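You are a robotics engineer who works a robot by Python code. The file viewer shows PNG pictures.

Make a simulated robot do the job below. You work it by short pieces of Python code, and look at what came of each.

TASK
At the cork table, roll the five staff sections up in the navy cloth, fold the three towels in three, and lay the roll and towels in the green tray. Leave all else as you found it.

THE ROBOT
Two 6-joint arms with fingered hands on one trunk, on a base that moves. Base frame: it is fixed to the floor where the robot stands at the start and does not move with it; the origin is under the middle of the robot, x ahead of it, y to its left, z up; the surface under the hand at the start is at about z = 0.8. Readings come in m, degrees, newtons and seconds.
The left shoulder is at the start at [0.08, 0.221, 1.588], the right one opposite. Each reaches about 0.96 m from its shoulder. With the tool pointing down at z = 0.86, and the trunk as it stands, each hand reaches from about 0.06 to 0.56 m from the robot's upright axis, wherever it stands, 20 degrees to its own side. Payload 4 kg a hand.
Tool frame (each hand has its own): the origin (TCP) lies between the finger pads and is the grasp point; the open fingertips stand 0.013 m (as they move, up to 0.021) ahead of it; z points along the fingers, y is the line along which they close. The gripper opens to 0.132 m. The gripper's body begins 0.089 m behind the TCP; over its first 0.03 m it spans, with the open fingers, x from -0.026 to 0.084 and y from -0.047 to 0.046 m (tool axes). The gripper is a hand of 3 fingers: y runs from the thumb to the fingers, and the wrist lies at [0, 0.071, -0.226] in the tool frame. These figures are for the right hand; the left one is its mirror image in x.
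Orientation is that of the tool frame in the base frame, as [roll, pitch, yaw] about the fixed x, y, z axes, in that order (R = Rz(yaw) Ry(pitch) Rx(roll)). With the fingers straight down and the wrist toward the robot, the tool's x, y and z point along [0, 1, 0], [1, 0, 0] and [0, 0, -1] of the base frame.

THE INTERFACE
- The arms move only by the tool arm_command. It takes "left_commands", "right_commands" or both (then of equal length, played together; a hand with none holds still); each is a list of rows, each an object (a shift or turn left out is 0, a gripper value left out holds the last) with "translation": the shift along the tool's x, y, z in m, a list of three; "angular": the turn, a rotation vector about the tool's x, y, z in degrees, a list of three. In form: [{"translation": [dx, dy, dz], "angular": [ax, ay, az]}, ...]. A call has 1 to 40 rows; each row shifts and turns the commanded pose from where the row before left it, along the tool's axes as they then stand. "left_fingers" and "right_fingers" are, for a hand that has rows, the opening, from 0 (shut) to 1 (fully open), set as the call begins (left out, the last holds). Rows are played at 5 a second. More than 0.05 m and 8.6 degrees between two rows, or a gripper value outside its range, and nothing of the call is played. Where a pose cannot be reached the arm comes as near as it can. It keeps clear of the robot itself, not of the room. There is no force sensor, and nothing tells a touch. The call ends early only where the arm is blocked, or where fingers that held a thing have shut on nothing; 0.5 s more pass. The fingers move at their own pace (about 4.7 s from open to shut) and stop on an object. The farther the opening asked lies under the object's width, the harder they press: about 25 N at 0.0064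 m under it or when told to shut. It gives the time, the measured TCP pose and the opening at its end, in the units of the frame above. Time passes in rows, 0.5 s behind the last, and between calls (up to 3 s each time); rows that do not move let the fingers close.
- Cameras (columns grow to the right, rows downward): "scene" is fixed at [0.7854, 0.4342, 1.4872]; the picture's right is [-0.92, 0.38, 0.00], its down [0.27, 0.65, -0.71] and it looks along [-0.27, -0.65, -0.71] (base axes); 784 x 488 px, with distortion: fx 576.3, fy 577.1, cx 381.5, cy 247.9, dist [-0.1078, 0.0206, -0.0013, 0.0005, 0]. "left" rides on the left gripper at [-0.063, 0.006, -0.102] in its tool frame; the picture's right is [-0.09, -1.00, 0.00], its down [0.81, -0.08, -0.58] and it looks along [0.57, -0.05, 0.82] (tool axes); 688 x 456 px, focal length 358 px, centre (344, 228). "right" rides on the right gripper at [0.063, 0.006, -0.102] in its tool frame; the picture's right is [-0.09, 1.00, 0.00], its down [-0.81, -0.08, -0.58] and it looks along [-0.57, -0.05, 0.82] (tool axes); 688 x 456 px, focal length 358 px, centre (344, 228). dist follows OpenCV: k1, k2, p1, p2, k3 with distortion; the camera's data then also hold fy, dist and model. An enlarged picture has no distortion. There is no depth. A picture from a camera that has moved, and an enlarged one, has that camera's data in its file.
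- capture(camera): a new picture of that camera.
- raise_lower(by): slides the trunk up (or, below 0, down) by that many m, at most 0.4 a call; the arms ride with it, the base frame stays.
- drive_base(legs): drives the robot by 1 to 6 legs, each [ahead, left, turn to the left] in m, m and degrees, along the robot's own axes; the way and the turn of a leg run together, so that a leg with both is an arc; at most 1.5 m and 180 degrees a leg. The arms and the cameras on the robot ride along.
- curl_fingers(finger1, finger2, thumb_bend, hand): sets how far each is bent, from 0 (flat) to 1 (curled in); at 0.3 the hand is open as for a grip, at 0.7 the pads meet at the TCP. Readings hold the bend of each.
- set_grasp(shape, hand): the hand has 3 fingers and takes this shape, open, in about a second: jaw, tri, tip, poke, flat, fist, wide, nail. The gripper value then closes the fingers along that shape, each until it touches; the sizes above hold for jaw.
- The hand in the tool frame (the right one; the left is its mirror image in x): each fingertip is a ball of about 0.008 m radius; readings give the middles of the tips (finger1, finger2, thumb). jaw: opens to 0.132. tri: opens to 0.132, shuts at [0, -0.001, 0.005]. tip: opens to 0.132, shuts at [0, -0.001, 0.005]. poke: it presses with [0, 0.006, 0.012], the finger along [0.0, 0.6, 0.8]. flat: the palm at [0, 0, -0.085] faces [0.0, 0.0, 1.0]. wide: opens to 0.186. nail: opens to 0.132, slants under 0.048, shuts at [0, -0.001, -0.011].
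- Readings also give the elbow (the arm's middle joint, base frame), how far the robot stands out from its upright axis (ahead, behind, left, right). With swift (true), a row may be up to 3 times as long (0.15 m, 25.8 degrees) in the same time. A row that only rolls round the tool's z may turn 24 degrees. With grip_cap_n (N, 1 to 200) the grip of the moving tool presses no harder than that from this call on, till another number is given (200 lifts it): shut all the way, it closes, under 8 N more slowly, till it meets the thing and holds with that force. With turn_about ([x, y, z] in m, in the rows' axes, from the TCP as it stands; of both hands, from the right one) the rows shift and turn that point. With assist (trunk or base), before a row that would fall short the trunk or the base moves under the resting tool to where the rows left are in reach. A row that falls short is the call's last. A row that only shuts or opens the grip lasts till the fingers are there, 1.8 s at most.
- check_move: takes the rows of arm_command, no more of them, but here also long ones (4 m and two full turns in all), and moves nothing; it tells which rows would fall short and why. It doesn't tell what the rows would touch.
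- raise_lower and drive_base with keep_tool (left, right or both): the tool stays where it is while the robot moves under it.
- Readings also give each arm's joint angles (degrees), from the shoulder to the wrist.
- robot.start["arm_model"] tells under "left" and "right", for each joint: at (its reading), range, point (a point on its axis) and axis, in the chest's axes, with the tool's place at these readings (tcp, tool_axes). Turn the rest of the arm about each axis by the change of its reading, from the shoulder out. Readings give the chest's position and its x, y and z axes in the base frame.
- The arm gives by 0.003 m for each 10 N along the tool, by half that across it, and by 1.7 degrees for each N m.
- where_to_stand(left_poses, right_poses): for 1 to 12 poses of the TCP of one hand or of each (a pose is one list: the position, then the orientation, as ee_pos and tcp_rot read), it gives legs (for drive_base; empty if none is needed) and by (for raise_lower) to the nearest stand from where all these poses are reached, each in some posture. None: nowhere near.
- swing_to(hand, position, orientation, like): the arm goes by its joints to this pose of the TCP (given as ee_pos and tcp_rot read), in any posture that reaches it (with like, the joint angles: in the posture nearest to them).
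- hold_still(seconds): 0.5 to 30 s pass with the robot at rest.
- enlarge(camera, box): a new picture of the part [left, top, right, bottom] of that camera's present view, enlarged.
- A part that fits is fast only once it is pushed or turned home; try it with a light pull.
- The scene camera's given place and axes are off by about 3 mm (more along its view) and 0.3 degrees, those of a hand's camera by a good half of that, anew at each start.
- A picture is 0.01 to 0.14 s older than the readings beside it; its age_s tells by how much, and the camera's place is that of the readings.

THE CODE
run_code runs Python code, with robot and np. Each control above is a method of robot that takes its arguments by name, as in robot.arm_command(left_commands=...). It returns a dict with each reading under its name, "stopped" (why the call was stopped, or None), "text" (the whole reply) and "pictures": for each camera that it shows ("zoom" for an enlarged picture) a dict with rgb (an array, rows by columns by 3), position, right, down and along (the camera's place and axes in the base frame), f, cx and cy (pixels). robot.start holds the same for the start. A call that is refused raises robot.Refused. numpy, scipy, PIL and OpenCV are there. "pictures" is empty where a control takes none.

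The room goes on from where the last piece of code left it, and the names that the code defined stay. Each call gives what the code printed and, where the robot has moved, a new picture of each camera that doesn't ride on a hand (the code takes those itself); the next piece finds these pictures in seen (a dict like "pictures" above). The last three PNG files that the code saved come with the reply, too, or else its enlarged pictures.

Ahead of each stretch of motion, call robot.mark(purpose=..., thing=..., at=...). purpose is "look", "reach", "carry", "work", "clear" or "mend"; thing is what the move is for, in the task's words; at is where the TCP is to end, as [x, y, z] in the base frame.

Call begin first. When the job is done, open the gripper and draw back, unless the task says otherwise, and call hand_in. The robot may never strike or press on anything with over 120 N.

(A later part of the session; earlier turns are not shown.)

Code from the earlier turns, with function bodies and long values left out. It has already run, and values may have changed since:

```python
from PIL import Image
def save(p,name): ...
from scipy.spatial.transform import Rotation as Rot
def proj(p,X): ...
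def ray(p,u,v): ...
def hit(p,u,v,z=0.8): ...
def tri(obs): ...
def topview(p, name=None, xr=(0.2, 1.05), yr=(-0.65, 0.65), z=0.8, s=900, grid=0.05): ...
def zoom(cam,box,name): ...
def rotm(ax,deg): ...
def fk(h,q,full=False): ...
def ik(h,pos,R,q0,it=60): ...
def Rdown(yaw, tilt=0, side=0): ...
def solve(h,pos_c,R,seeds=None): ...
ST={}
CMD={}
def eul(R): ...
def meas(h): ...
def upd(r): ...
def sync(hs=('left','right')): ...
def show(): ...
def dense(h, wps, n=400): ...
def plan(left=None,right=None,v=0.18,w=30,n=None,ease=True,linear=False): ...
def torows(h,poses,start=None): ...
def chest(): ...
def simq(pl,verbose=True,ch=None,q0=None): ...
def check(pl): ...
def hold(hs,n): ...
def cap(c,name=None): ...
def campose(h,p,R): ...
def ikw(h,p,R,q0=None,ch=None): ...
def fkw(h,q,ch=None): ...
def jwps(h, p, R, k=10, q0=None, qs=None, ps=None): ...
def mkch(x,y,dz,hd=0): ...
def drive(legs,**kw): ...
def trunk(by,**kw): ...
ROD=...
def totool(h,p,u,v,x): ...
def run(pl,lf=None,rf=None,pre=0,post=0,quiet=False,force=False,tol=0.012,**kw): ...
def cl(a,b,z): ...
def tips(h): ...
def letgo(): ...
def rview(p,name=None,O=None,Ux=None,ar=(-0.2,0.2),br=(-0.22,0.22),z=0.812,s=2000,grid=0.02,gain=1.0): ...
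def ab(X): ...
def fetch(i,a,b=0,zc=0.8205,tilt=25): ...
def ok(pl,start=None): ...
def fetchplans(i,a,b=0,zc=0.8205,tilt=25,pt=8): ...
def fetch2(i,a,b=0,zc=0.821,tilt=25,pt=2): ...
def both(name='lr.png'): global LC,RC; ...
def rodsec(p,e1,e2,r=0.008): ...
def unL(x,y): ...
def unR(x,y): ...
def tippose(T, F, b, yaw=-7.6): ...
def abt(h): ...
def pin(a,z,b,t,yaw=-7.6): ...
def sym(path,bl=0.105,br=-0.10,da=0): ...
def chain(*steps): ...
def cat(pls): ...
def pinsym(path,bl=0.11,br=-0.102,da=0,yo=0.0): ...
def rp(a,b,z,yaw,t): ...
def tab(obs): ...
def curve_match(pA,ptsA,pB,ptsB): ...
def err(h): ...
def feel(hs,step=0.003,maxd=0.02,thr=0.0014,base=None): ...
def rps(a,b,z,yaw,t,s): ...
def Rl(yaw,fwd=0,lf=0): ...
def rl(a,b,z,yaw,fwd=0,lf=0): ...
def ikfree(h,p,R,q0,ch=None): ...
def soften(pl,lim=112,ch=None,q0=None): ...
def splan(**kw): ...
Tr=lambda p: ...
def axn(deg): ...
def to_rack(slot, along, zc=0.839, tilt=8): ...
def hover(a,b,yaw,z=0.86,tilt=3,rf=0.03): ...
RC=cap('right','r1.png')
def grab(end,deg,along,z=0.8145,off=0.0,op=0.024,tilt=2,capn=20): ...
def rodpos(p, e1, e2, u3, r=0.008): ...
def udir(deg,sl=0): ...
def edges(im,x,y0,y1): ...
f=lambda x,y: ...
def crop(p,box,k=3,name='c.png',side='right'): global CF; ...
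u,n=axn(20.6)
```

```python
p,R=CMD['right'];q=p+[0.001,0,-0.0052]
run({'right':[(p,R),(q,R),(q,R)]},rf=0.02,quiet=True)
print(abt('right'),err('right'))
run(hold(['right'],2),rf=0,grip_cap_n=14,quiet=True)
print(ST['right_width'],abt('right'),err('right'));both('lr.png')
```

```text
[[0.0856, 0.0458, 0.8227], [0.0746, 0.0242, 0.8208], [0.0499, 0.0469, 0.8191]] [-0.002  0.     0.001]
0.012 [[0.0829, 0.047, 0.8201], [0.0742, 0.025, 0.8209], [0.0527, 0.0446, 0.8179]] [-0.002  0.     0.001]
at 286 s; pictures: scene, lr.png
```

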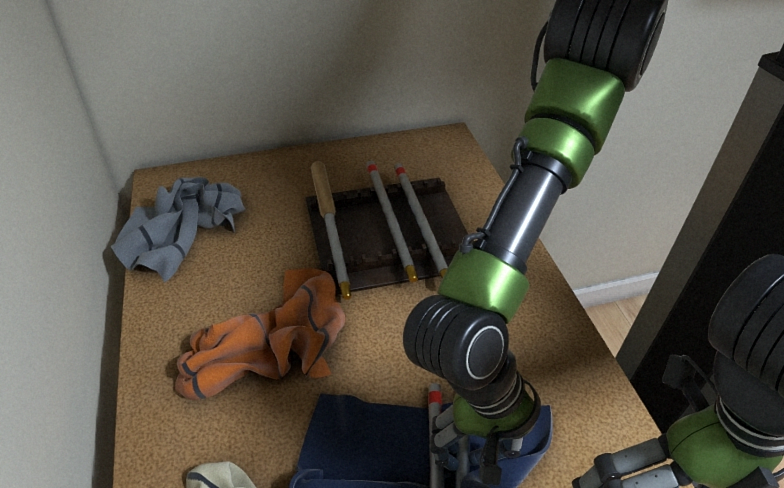

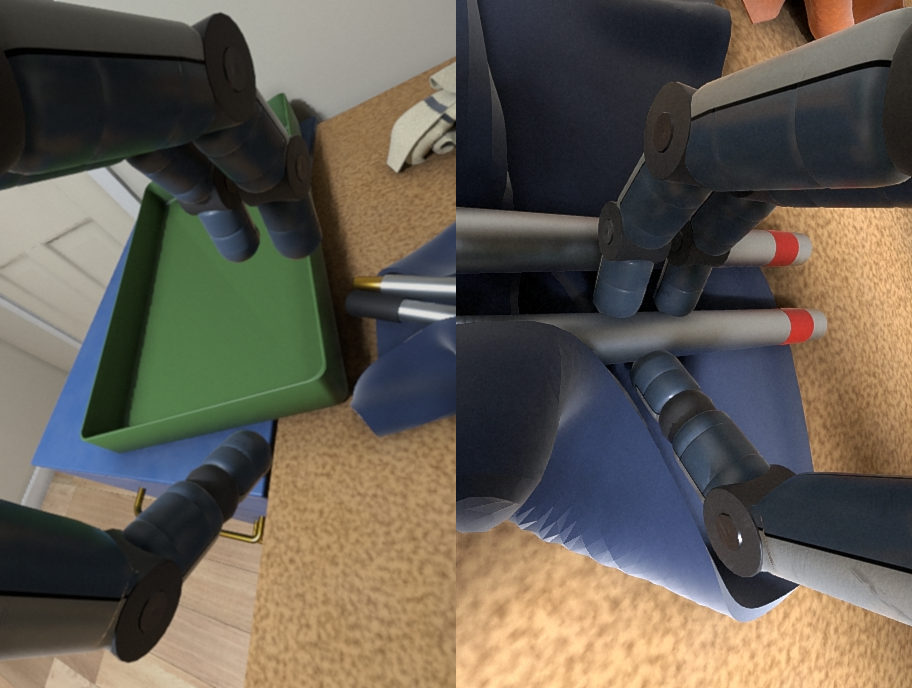

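```python
p,R=CMD['right'];U=udir(20.6)
robot.mark(purpose='mend',thing='staff section',at=(p-U*0.16+[0,0,0.04]).tolist())
run(splan(right=[(p-U*0.04+[0,0,0.012],R),(p-U*0.16+[0,0,0.035],Rdown(-27,8))],v=0.12),grip_cap_n=20,quiet=True)
print(ST['right_width'],abt('right'),err('right'))
both('lr.png')
```

```text
0.0122 [[0.0263, -0.1034, 0.8554], [0.0187, -0.1253, 0.8555], [-0.004, -0.1054, 0.8542]] [-0.002 -0.     0.001]
at 288 s; pictures: scene, lr.png
```

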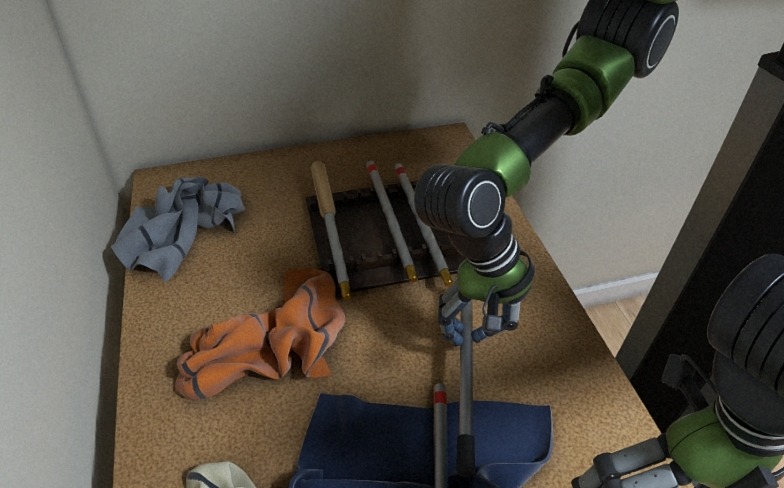

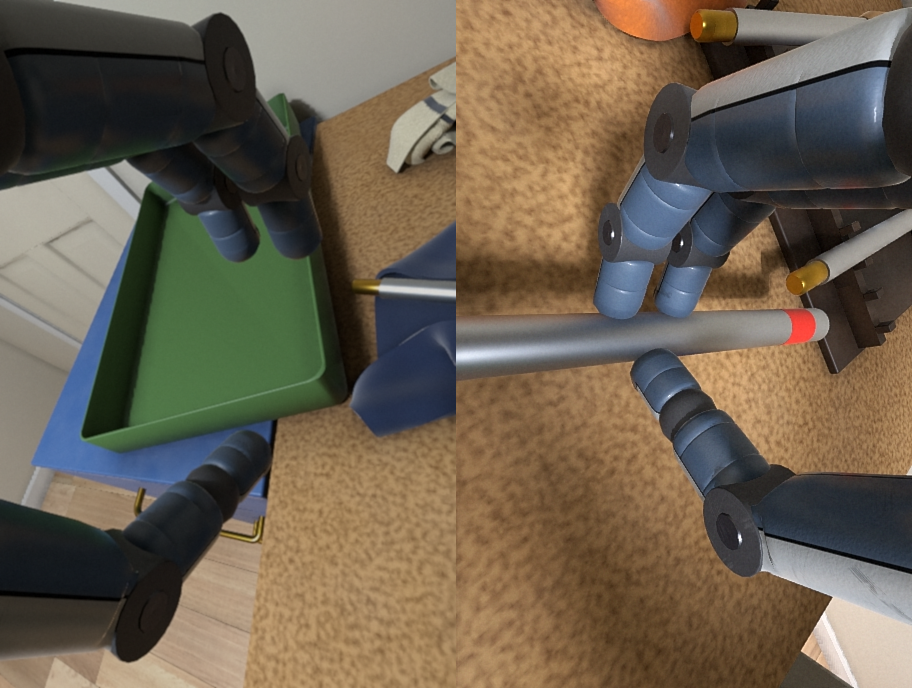

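```python
for z in (0.85,0.83): print(proj(seen['scene'],cl(0.081,0.085,z)))
def to_rack2(slot,along,zc=0.839,tilt=8,via=()):
    c=ab(ROD[slot])[:2];c[1]=-0.388;t=c+np.array([np.sin(np.radians(1.2)),1])*along
    Rp=Rdown(-8.8,tilt);tgt=cl(t[0],t[1],zc)-Rp[:,2]*0.004
    p0=CMD['right'][0]
    robot.mark(purpose='mend',thing='staff section',at=tgt.tolist())
    mid=(p0+tgt)/2;mid[2]=0.89
    pl=splan(right=list(via)+[(mid,Rdown(-13,11)),(tgt+[0,0.008,0.028],Rdown(-8.8,tilt+1)),(tgt,Rp)],v=0.17)
    run(pl,quiet=True);print('placed',abt('right'),err('right'))
    run({'right':[(tgt,Rp)]*2},rf=ST['right_width']+0.014,quiet=True)
p,R=CMD['right']
to_rack2(1,-0.045,zc=0.842,via=[(p+[-0.012,-0.015,0.022],Rdown(-24,10))])
both('lr.png')
```

```text
[472.367 484.762]
[470.301 491.652]
placed [[-0.0435, -0.4224, 0.8438], [-0.0456, -0.4464, 0.8435], [-0.0716, -0.4339, 0.8425]] [-0.002 -0.001  0.   ]
at 293 s; pictures: scene, lr.png
```

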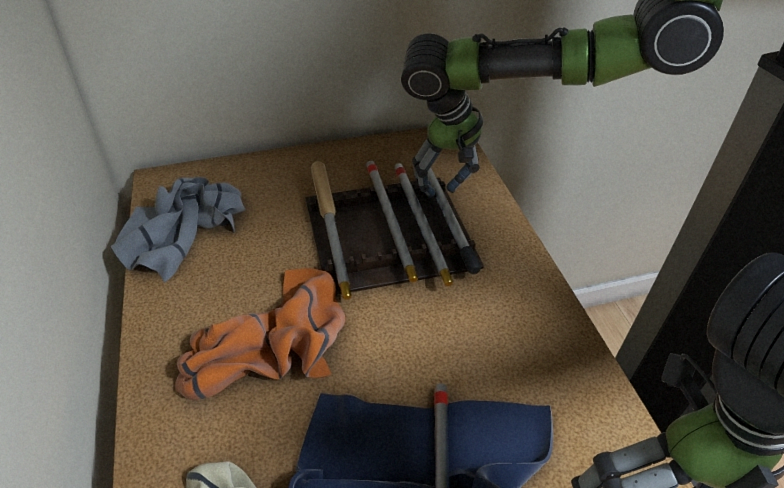

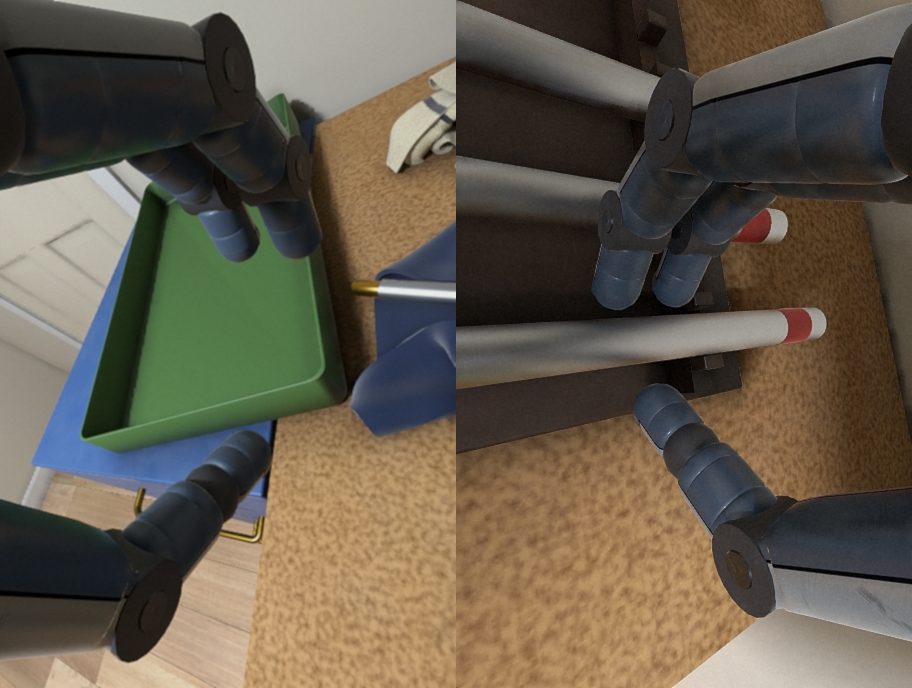

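```python
hover(0.095,0.045,-26.5,z=0.858,tilt=13)
both('lr.png');crop(RC,(456,230,790,480),4)
```

```text
at 297 s; pictures: scene, lr.png, c.png
```

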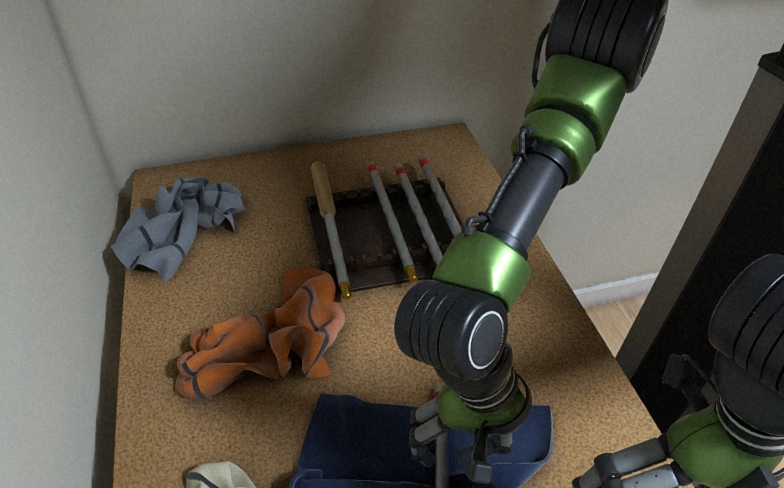

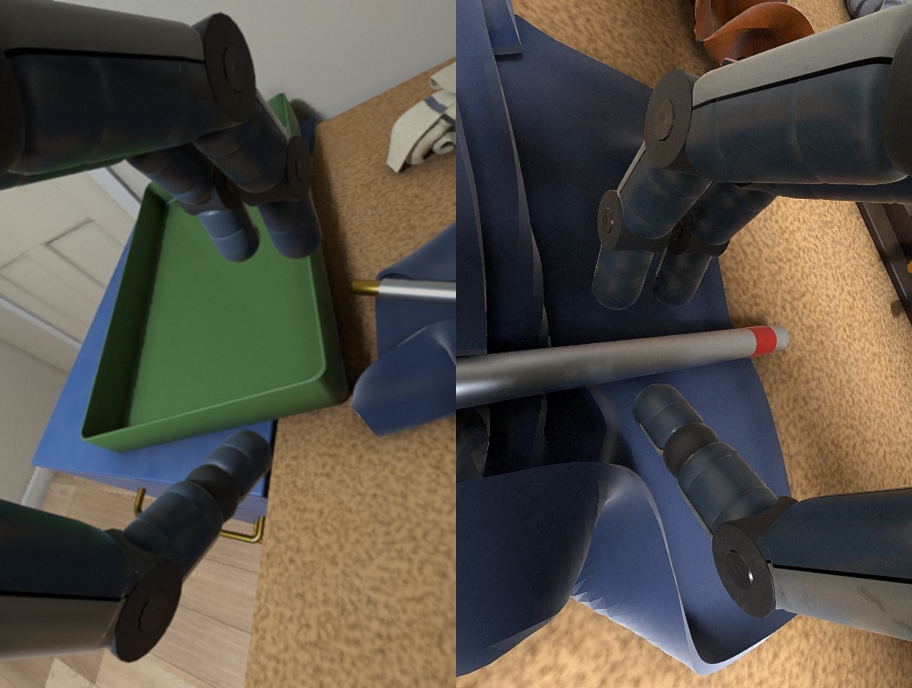

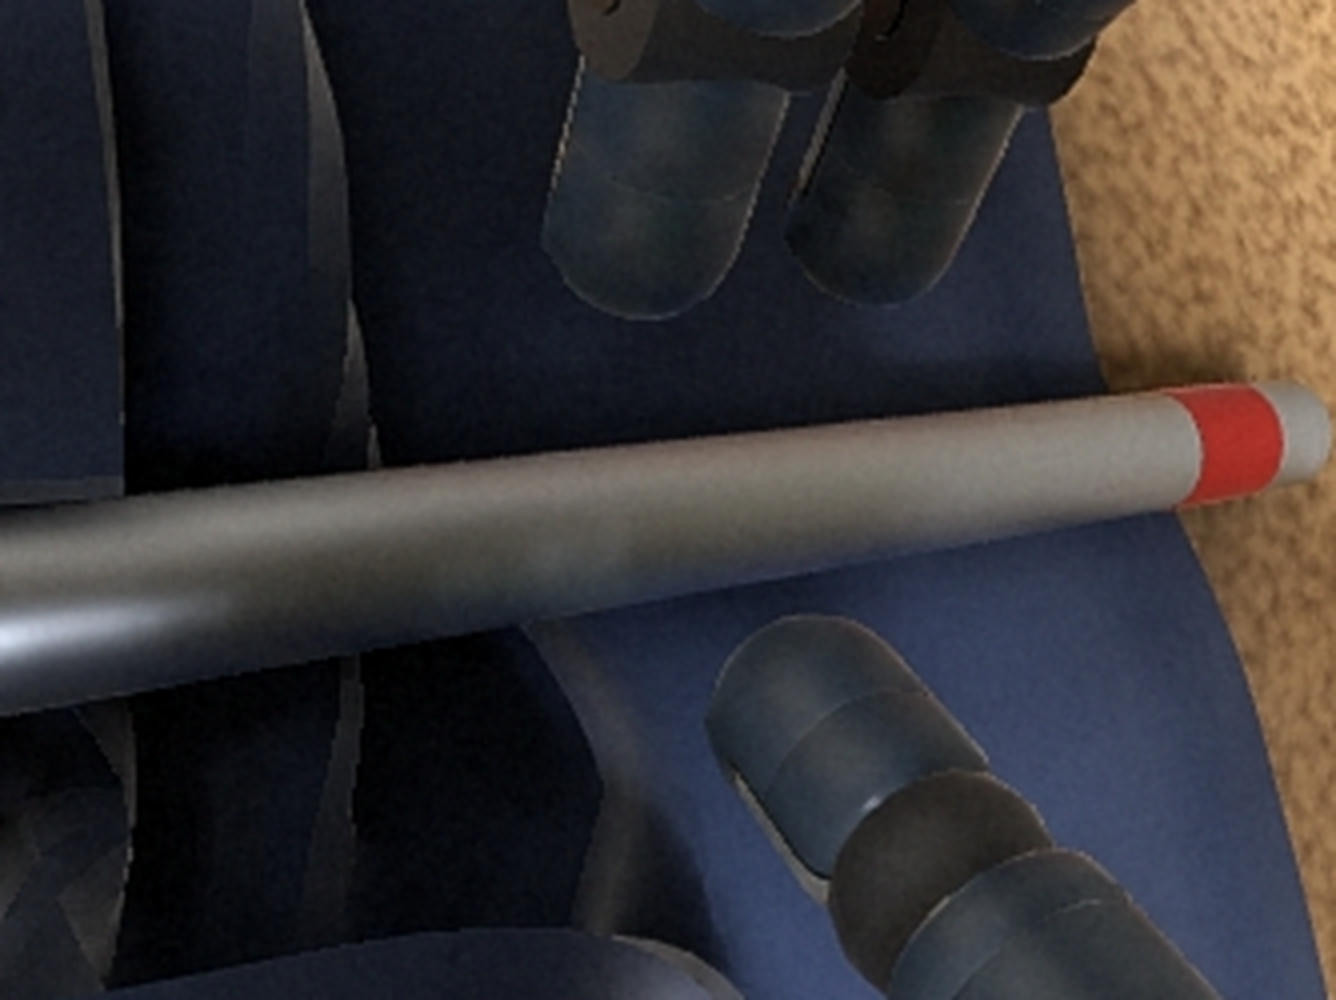

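```python
for nm,e1,e2 in [('Pa0',(130,495),(150,690)),('Pa1',(560,453),(575,617)),('Pa2',(1165,391),(1176,509))]:
    print(nm,rodpos(RC,CF(*e1),CF(*e2),udir(19)),rodpos(RC,CF(*e1),CF(*e2),udir(19),r=0.0084))
```

```text
Pa0 [0.108 0.091 0.828] [0.109 0.09  0.821]
Pa1 [0.096 0.055 0.827] [0.096 0.052 0.82 ]
Pa2 [ 0.069 -0.028  0.822] [ 0.068 -0.035  0.815]
at 297 s; pictures: none, as the robot has not moved
```

```python
g,u,yaw=grab(np.array([0.058,-0.064]),18,0.112,z=0.8245,op=0.026,capn=14,tilt=13)
assert 0.0115<ST['right_width']<0.02
p,R=CMD['right'];U=udir(18)
run(splan(right=[(p-U*0.015+[0,0,0.018],R),(p-U*0.09+[0,0,0.048],Rdown(-23,13))],v=0.12),grip_cap_n=20,quiet=True)
print(ST['right_width'],abt('right'),err('right'))
both('lr.png')
```

```text
down [[0.1152, 0.0482, 0.8246], [0.1077, 0.0243, 0.8241], [0.0716, 0.0487, 0.8163]] [-0.002  0.001  0.   ]
w 0.0112 [[0.1079, 0.05, 0.8232], [0.0993, 0.0278, 0.8224], [0.0784, 0.0474, 0.818]] [-0.002  0.001  0.   ]
Traceback (most recent call last):
  File "code123", line 3, in <module>
    assert 0.0115<ST['right_width']<0.02
           ^^^^^^^^^^^^^^^^^^^^^^^^^^^^^
AssertionError
at 300 s; pictures: scene
```

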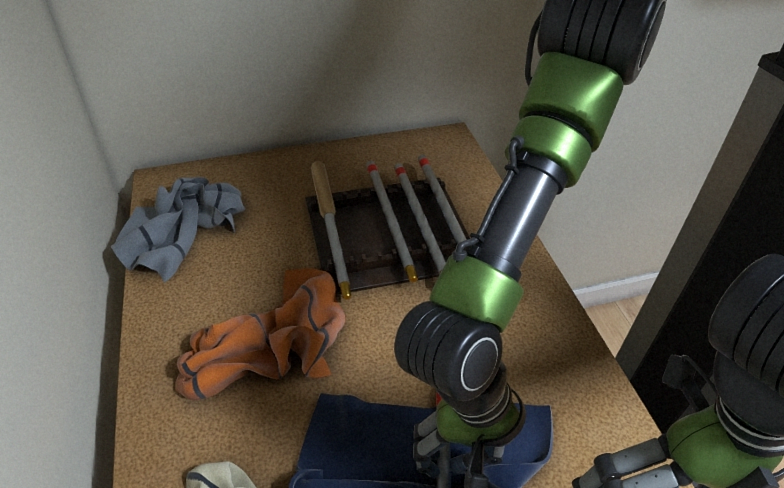

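```python
both('lr.png');print(ST['right_fingertips'])
```

```text
[[0.0119, 0.0134, 0.0046], [-0.0119, 0.0119, 0.0051], [0.0004, -0.0143, 0.0036]]
at 300 s; pictures: lr.png
```

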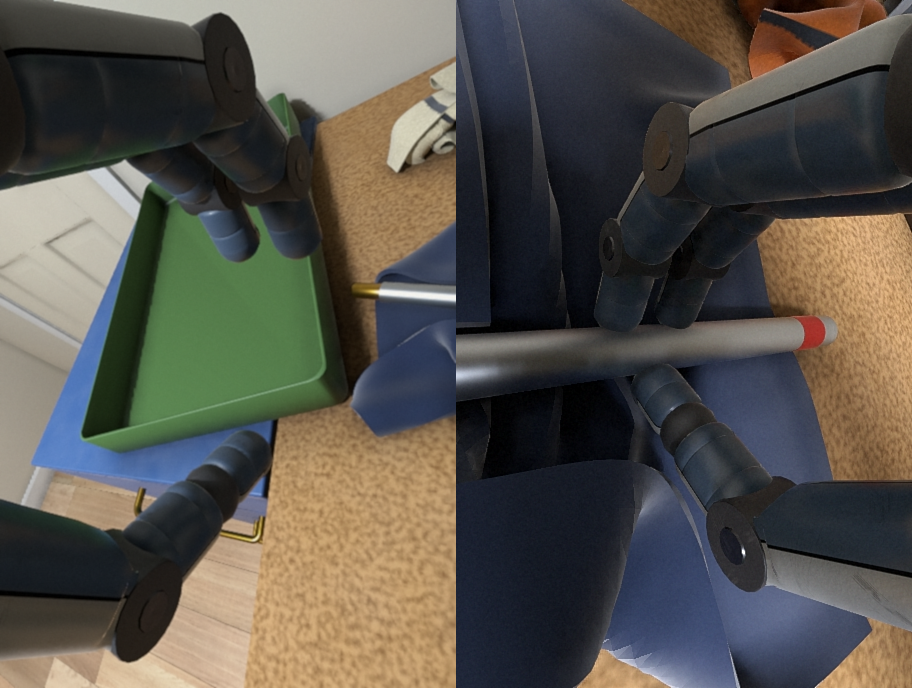

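```python
p,R=CMD['right'];U=udir(18)
run(splan(right=[(p-U*0.015+[0,0,0.018],R),(p-U*0.09+[0,0,0.048],Rdown(-23,13))],v=0.12),grip_cap_n=16,quiet=True)
print(ST['right_width'],abt('right'),err('right'))
both('lr.png')
if ST['right_width']>0.0105:
    to_rack2(4,-0.02,zc=0.842,tilt=8)
```

```text
0.0108 [[0.08, -0.0357, 0.872], [0.0724, -0.0583, 0.8712], [0.0512, -0.0397, 0.8667]] [-0.002 -0.     0.001]
placed [[0.1047, -0.3977, 0.8445], [0.1038, -0.4217, 0.8443], [0.0773, -0.4087, 0.8415]] [-0.001 -0.001  0.001]
at 307 s; pictures: scene, lr.png
```

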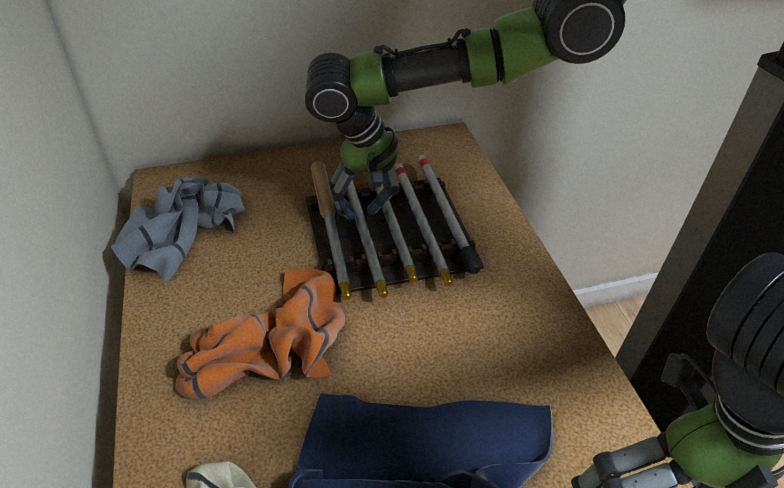

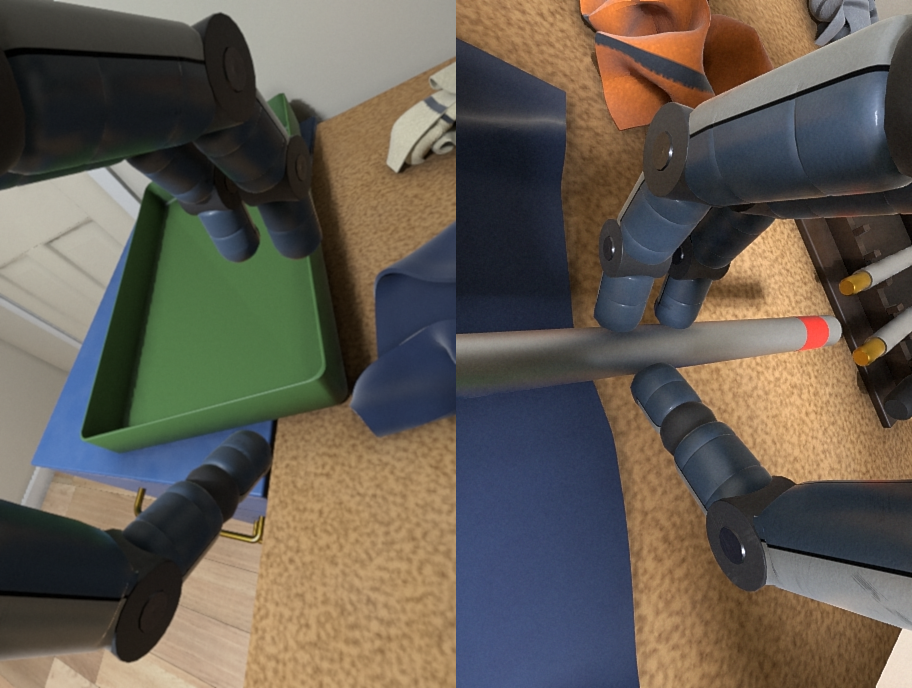

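```python
Sn=cap('scene')
print('corners',ab(hit(Sn,321,395,0.804)).round(3),ab(hit(Sn,551,406,0.806)).round(3))
p0=CMD['right'][0]
pl=splan(left=[(cl(0.03,0.19,1.02),Rl(20,32)),(cl(0.06,0.17,1.05),Rl(55,34)),rl(0.08,0.15,1.06,80,36)],
 right=[(p0+[0,0.003,0.035],None),(cl(-0.02,-0.26,0.895),Rdown(-8,13)),(cl(-0.09,-0.10,0.885),Rdown(-8,13))],v=0.2,w=35)
print(ok(pl));simq(pl);print(len(pl['left']))
pL=campose('left',*pl['left'][-1]) if 'campose' in globals() else None
```

```text
corners [ 0.222 -0.101  0.804] [-0.07  -0.003  0.806]
OK
left n 19 maxerr 0.0001@0 qmin [   4.  -13.    0.  116.  -10. -112.  -23.] qmax [ 12.  -9.   0. 118.  48. -89.  63.] maxstep 6.0 end elbow/wrist [[0.15, 0.32, 1.18], [0.48, 0.38, 1.24]]
right n 19 maxerr 0.0002@4 qmin [ -38.  -17.    0.   69.   -7. -112.  -13.] qmax [  22.    8.    0.  103.   20. -104.   48.] maxstep 8.0 end elbow/wrist [[0.15, -0.14, 1.18], [0.42, 0.07, 1.12]]
19
at 307 s; pictures: scene
```

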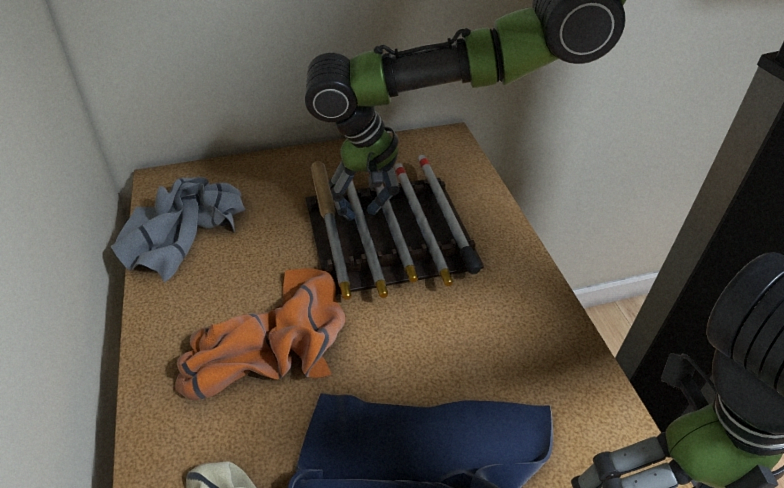

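```python
robot.mark(purpose='look',thing='navy cloth',at=pl['left'][-1][0].tolist())
run(pl,lf=0.125,quiet=True)
LC=cap('left','l.png');Lv1=LC
rview(LC,'v.png',ar=(-0.15,0.35),br=(-0.15,0.32),z=0.81,s=1800,gain=1.7)
```

```text
at 311 s; pictures: scene, l.png, v.png
```

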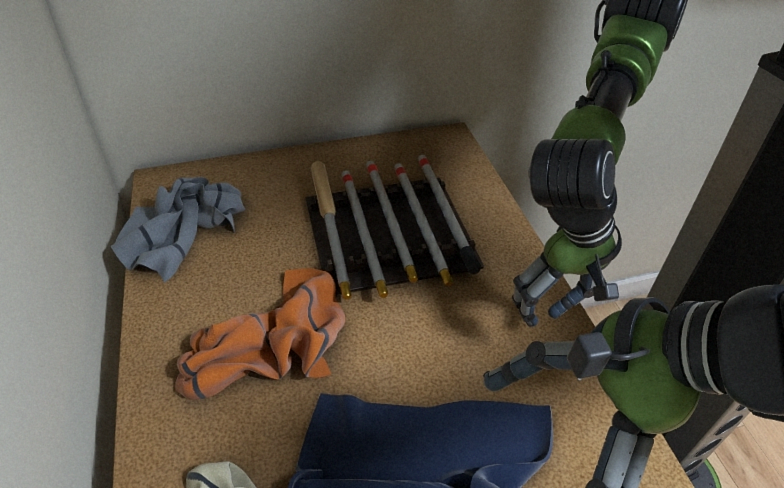

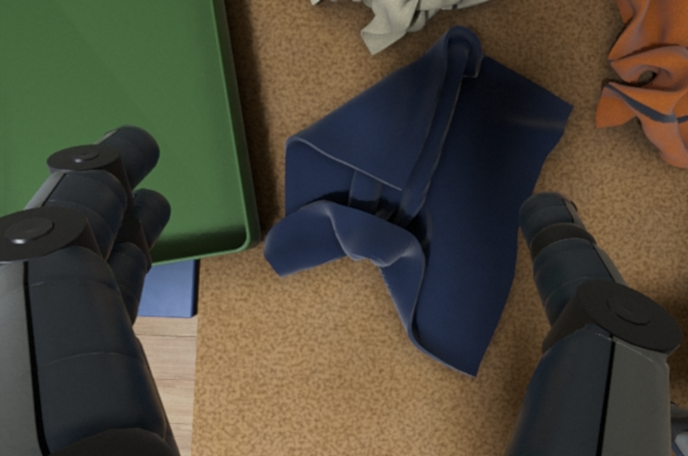

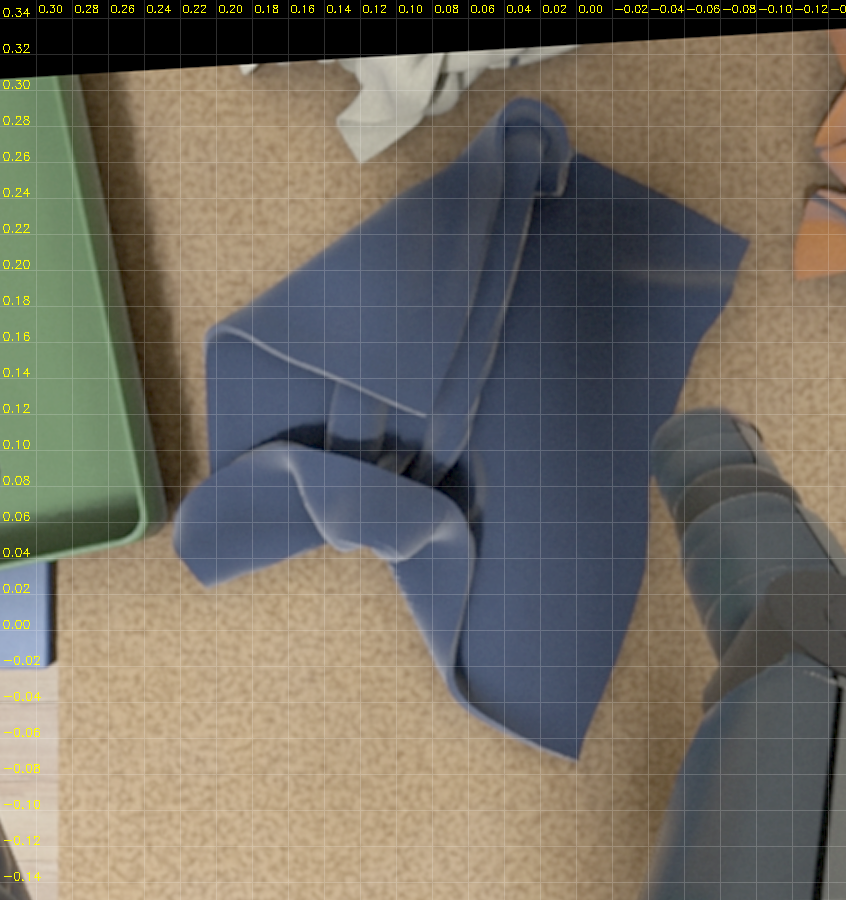

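```python
z=zoom('left',[240,120,460,300],'z.png');Zl=z
im=(255*(z['rgb']/255.)**(1/1.6)).astype(np.uint8);Image.fromarray(im).save('z.png')
old=np.array(Image.open('lr.png'))[:,:456]
Image.fromarray(old[200:460,300:456]).resize((624,1040),Image.LANCZOS).save('o.png')
```

```text
at 311 s; pictures: z.png, o.png
```

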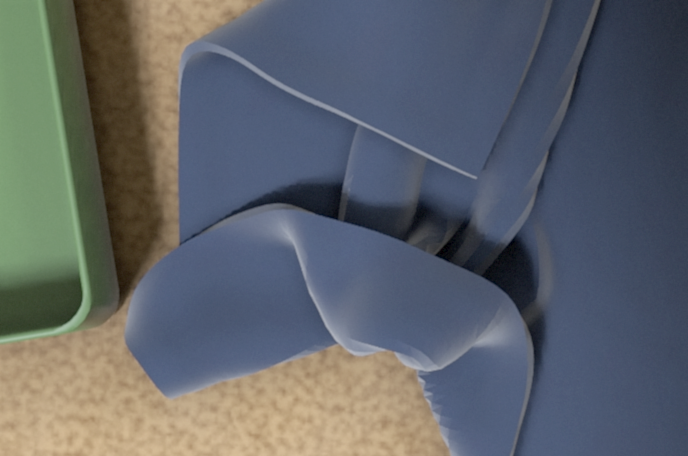

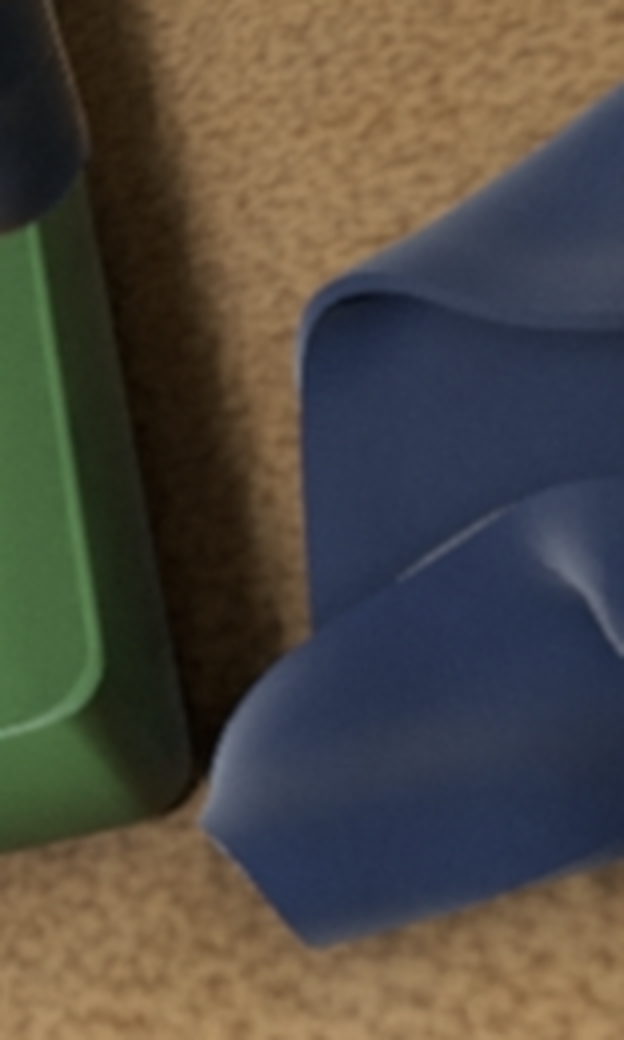

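```python
Lo=campose('left',np.array([0.525,0.357,0.991]),Rot.from_euler('xyz',[151.7,-5.9,71.5],degrees=True).as_matrix())
o=lambda x,y:unL(300+x/4,200+y/4)
for nm,a,b in [('foldend',(318,945),(168,398)),('corner',(203,820),(126,338)),('kink',(535,530),(280,222)),('arch',(335,285),(192,48)),('edge',(505,508),(262,207))]:
    print(nm,tab([(Lo,*o(*a)),(Zl,*b)]))
print('NR',tab([(Sn,551,406),(Lv1,476,377)]),ab(hit(Lv1,476,377,0.806)))
print('FR',ab(hit(Lv1,573,105,0.804)),'FL',ab(hit(Zl,478,177,0.825)))
zoom('scene',[460,380,580,488],'z.png')
```

```text
foldend (array([0.023, 0.204, 0.808]), np.float64(0.0013))
corner (array([0.047, 0.223, 0.811]), np.float64(0.0001))
kink (array([0.096, 0.162, 0.823]), np.float64(0.0003))
arch (array([0.164, 0.198, 0.822]), np.float64(0.0025))
edge (array([0.102, 0.168, 0.822]), np.float64(0.0017))
NR (array([-0.091, -0.023,  0.761]), np.float64(0.0008)) [-0.074 -0.003  0.806]
FR [ 0.22  -0.1    0.804] FL [0.117 0.085 0.825]
at 311 s; pictures: z.png
```

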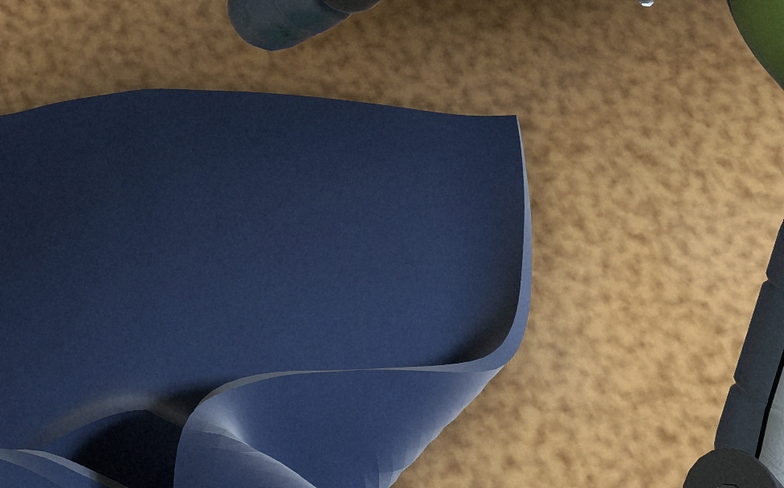

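```python
print(ST.keys());print({k:v for k,v in ST.items() if 'stand' in k or 'out' in k})
def nv(deg): return np.array([np.cos(np.radians(deg)),np.sin(np.radians(deg))])
ER=np.array([-0.0615,0.020]);nR=nv(-24);EL=np.array([0.092,0.187]);nL=nv(10)
tR=ER+0.012*nR;tL=EL-0.012*nL
pl=splan(left=[rl(0.08,0.165,0.98,50,24),rl(0.08,0.172,0.905,15,10),rp(tL[0],tL[1],0.852,2.4,-1)],
 right=[rp(-0.078,-0.06,0.875,-16,10),rp(-0.062,-0.02,0.86,-25,6),rp(tR[0],tR[1],0.842,-31.6,3.5)],v=0.18,w=35)
print(ok(pl));simq(pl)
pl2=dict(left=[rp(tL[0],tL[1],0.818,2.4,-2.5)],right=[rp(tR[0],tR[1],0.8135,-31.6,3.5)])
print(ok(cat([pl,pl2])))
```

```text
dict_keys(['stopped', 'time_s', 'left_ee_pos', 'left_tcp_rot', 'left_width', 'left_shape', 'left_bend', 'left_fingertips', 'left_joint angles', 'left_elbow', 'right_ee_pos', 'right_tcp_rot', 'right_width', 'right_shape', 'right_bend', 'right_fingertips', 'right_joint angles', 'right_elbow', 'trunk travel left (down, up)', 'robot x, y, heading', 'stands out', 'chest position', 'chest axes', 'arm_model', "left joints allow a turn about the tool's z of", 'right hand out of reach, approached as far as the arm can', "right joints allow a turn about the tool's z of", 'taken', 'stopped in row 9 (right hand)', 'stopped in row 20 (right hand)'])
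{'stands out': [0.53, 0.29, 0.34, 0.32], "left joints allow a turn about the tool's z of": [60.0, -80.0], 'right hand out of reach, approached as far as the arm can': 'row 3 (row 3: joint 5 at its end (1 is at the shoulder); short by 0.015 m and 1.0 degrees)', "right joints allow a turn about the tool's z of": [110.0, -30.0]}
OK
left n 16 maxerr 0.0002@14 qmin [   0.  -11.    0.   45.    1. -112.    2.] qmax [ 10.  24.   0. 117.  47. -90.  62.] maxstep 16.0 end elbow/wrist [[0.37, 0.33, 1.23], [0.68, 0.33, 1.08]]
right n 16 maxerr 0.0002@11 qmin [ -40.  -12.    0.   68.   20. -104.   48.] qmax [-38.   8.   0.  98.  34. -89.  67.] maxstep 4.0 end elbow/wrist [[0.25, -0.06, 1.19], [0.5, 0.15, 1.07]]
OK
at 311 s; pictures: scene
```

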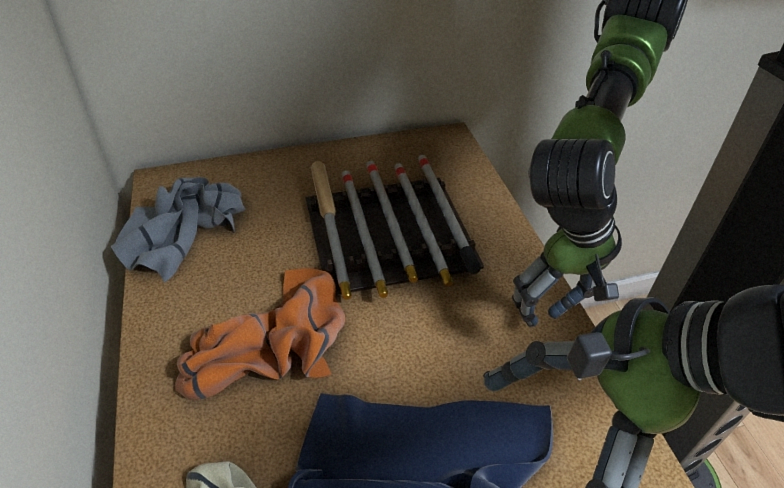

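```python
robot.mark(purpose='mend',thing='navy cloth',at=pl2['left'][0][0].tolist())
run(pl,lf=0.032,rf=0.032,quiet=True)
both('lr.png');print(abt('left'),abt('right'))
a=rview(LC,ar=(-0.0,0.18),br=(0.1,0.28),z=0.815,s=3000,grid=0.01,gain=1.6);b=rview(RC,ar=(-0.13,0.05),br=(-0.09,0.09),z=0.805,s=3000,grid=0.01,gain=1.6)
Image.fromarray(np.hstack([a[:540,:540],b[:540,:540]])).save('v.png')
```

```text
[[0.1033, 0.1774, 0.8474], [0.0998, 0.2009, 0.8483], [0.0533, 0.1814, 0.85]] [[-0.0264, 0.0157, 0.8403], [-0.0364, -0.0062, 0.8373], [-0.0762, 0.0248, 0.8374]]
at 315 s; pictures: scene, lr.png, v.png
```

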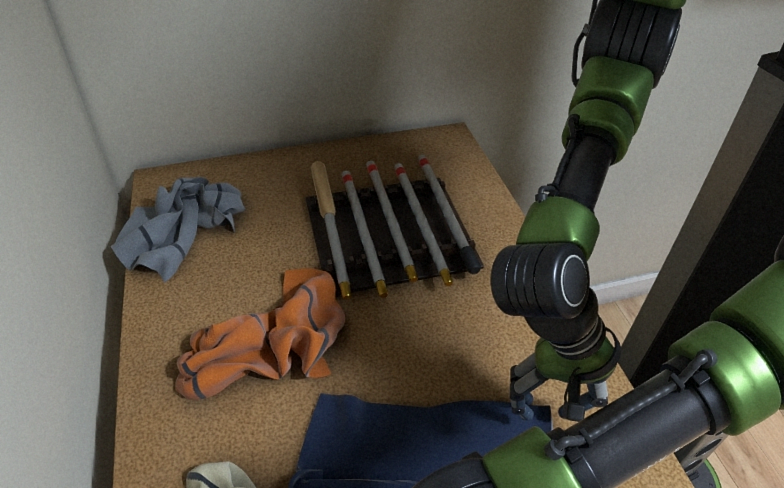

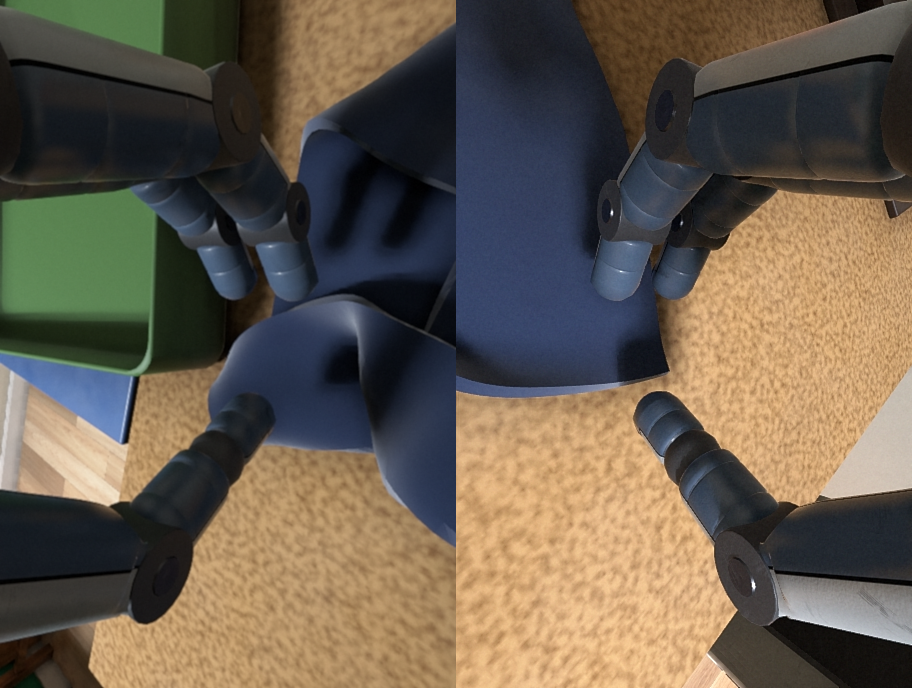

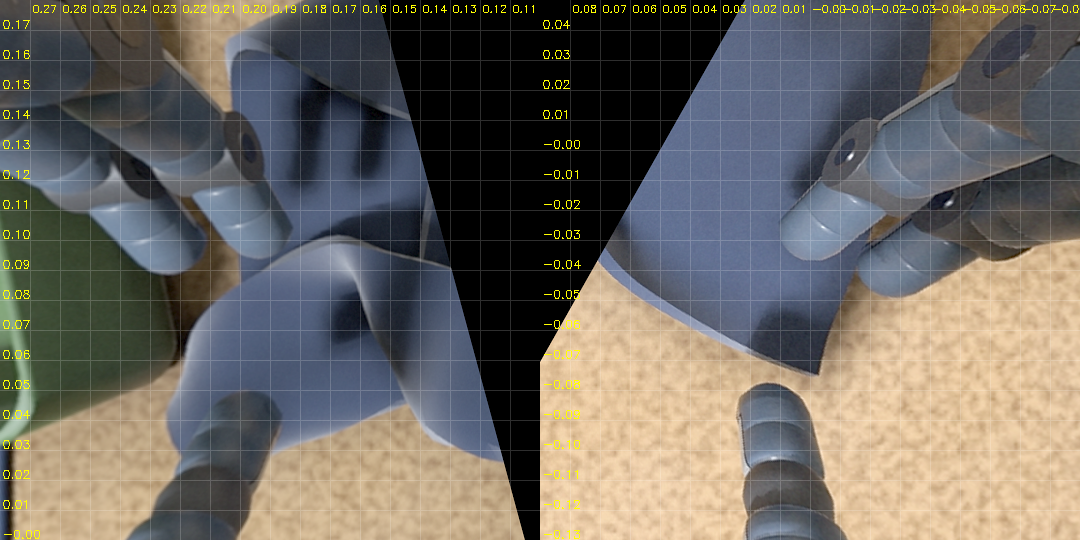

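```python
tL=tL+[0.009,0];tR=tR+[-0.003,0.004]
run(plan(left=[rp(tL[0],tL[1],0.835,2.4,-2),rp(tL[0],tL[1],0.818,2.4,-2.5)],right=[rp(tR[0],tR[1],0.827,-31.6,3.5),rp(tR[0],tR[1],0.8135,-31.6,3.5)],v=0.06),quiet=True)
print(abt('left'),err('left'),abt('right'),err('right'))
eL=tL-0.012*nL;eR=tR+0.012*nR
run(plan(left=[rp(eL[0],eL[1],0.8185,2.4,-2.5)],right=[rp(eR[0],eR[1],0.8135,-31.6,3.5)],n=4,ease=False),lf=0,rf=0,grip_cap_n=20,quiet=True)
run(hold(['left','right'],2),quiet=True)
print(ST['left_width'],ST['right_width'],abt('left'),abt('right'));both('lr.png')
```

```text
[[0.1143, 0.1774, 0.8123], [0.1108, 0.2009, 0.8131], [0.0643, 0.1815, 0.8159]] [-0.     0.     0.001] [[-0.0287, 0.0195, 0.8132], [-0.0385, -0.0031, 0.8119], [-0.0786, 0.0286, 0.8106]] [-0.002 -0.     0.002]
0.0 0.0 [[0.0827, 0.1716, 0.8135], [0.08, 0.1952, 0.8132], [0.0684, 0.1808, 0.8166]] [[-0.0338, 0.0235, 0.8116], [-0.0427, 0.0003, 0.8111], [-0.0508, 0.0175, 0.8123]]
at 319 s; pictures: scene, lr.png
```

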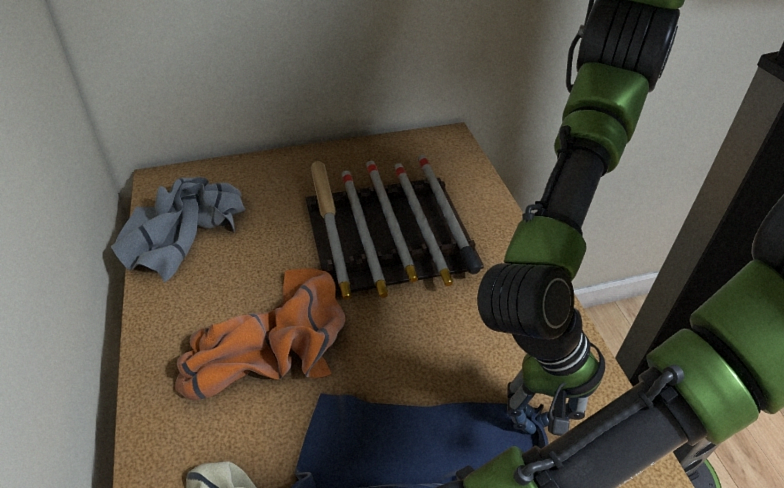

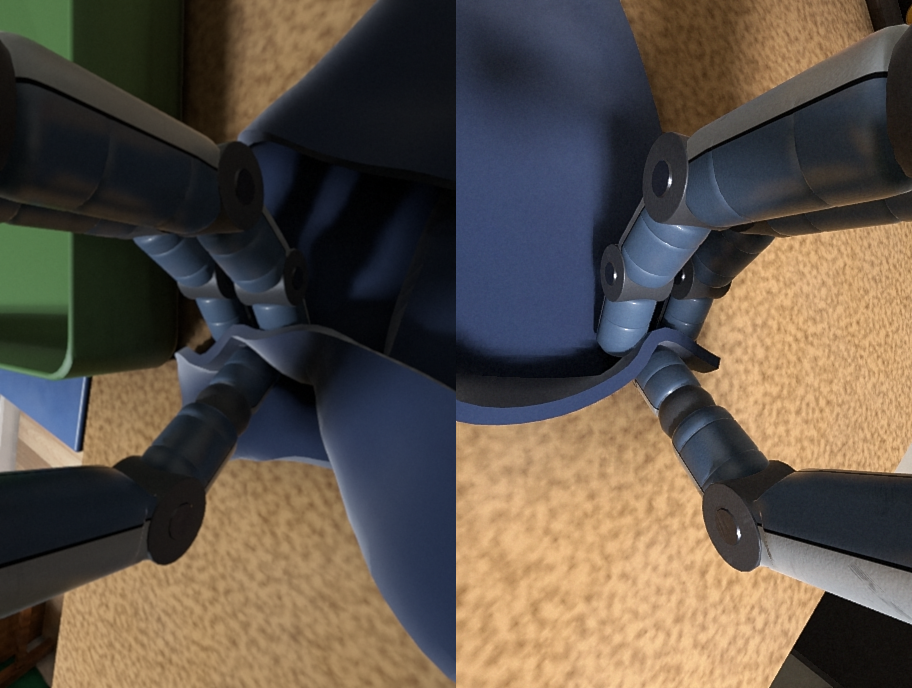

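```python
pl=splan(left=[rp(0.066,0.176,0.87,0,4),rp(0.07,0.165,0.96,-5,18),rp(0.10,0.162,1.08,-7.6,35),rp(0.12,0.162,1.17,-7.6,48)],
 right=[rp(-0.025,-0.02,0.87,-26,8),rp(0.03,-0.095,0.96,-15,20),rp(0.09,-0.135,1.08,-7.6,35),rp(0.12,-0.143,1.17,-7.6,48)],v=0.17)
print(ok(pl));simq(pl)
robot.mark(purpose='mend',thing='navy cloth',at=pl['left'][-1][0].tolist())
run(pl,quiet=True);show();both('lr.png')
```

```text
OK
left n 16 maxerr 0.0002@2 qmin [  -3.   -6.    0.   33.   -1. -112.   -6.] qmax [   0.   28.    0.  131.    1. -103.    2.] maxstep 17.0 end elbow/wrist [[0.19, 0.33, 1.18], [0.49, 0.32, 1.35]]
right n 16 maxerr 0.0001@0 qmin [ -39.   -9.    0.   62.   -5. -112.   29.] qmax [-23.  10.   0. 134.  34. -86.  63.] maxstep 8.0 end elbow/wrist [[0.17, -0.12, 1.18], [0.45, 0.0, 1.35]]
t 325.5 stopped None base [0.104, 0.1044, 0.1] chest z 1.5582
  left [0.638 0.302 1.172] [122.1, -0.8, 82.5] w 0.0 q [-1.8, -5.8, 0.0, 132.0, 1.1, -108.2, -5.6] err [-1.6 -1.2  1.8]
  right [0.598 0.001 1.171] [122.4, -4.9, 83.4] w 0.0 q [-24.3, -8.7, 0.0, 134.6, -5.2, -108.1, 29.5] err [-1.4 -0.4  1.2]
at 326 s; pictures: scene, lr.png
```

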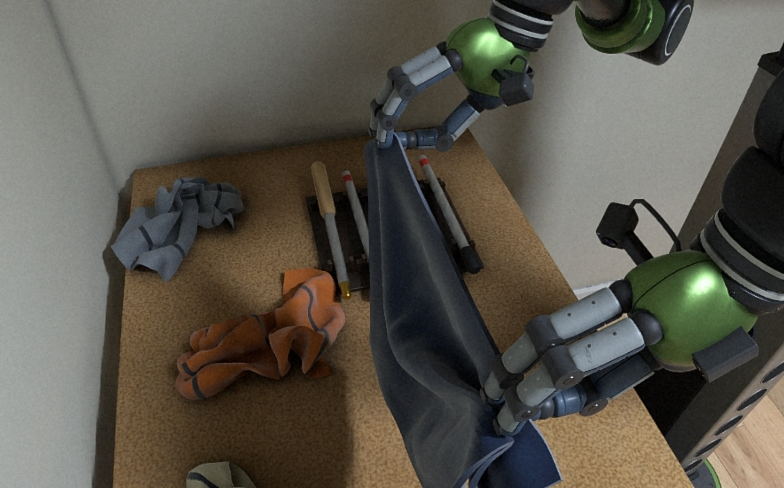

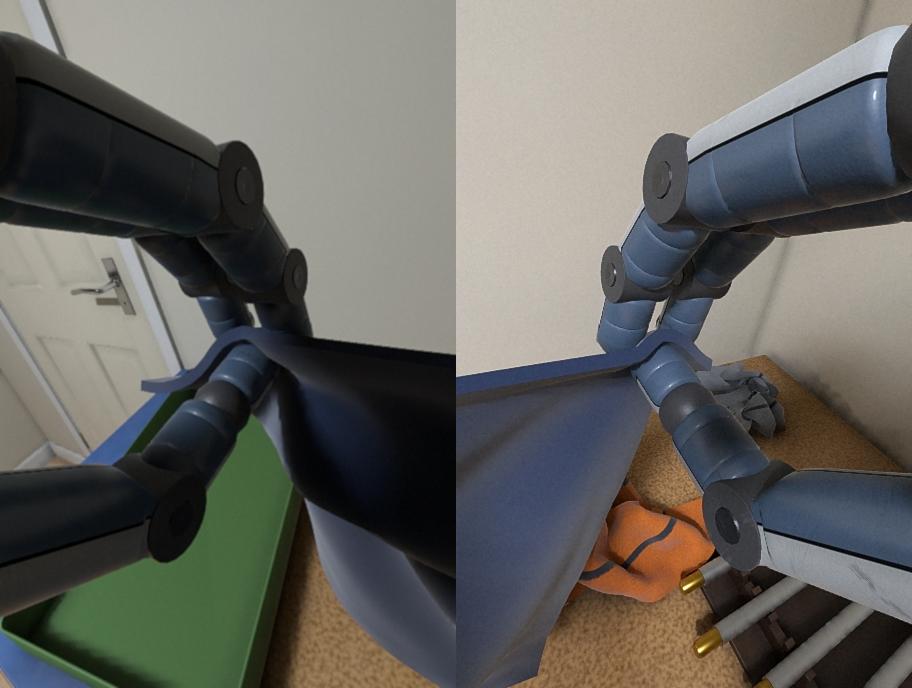

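```python
z=zoom('scene',[330,290,640,488],'z.png');Image.fromarray((255*(z['rgb']/255.)**(1/1.5)).astype(np.uint8)).save('z.png')
Sn=cap('scene')
for nm,X in dict(FR=cl(0.13,-0.165,0.86),FL=cl(0.13,0.21,0.86),mid=cl(0.13,0,0.86),NL=cl(0.12,0.21,1.17),ml=cl(0.13,0.21,1.0)).items(): print(nm,proj(Sn,X).round(),proj(LC,X).round(),proj(RC,X).round())
Image.fromarray((255*(np.hstack([np.rot90(LC['rgb'],-1),np.rot90(RC['rgb'],1)])/255.)**(1/1.8)).astype(np.uint8)).save('lr.png')
```

```text
FR [375. 319.] [ 1512. -1235.] [ 49. 170.]
FL [471. 612.] [643. 167.] [-673. -978.]
mid [409. 425.] [ 875. -208.] [-109.  -82.]
NL [553. 483.] [336. 302.] [-10000.   1987.]
ml [493. 573.] [548. 203.] [-1649. -3325.]
at 329 s; pictures: z.png, lr.png
```

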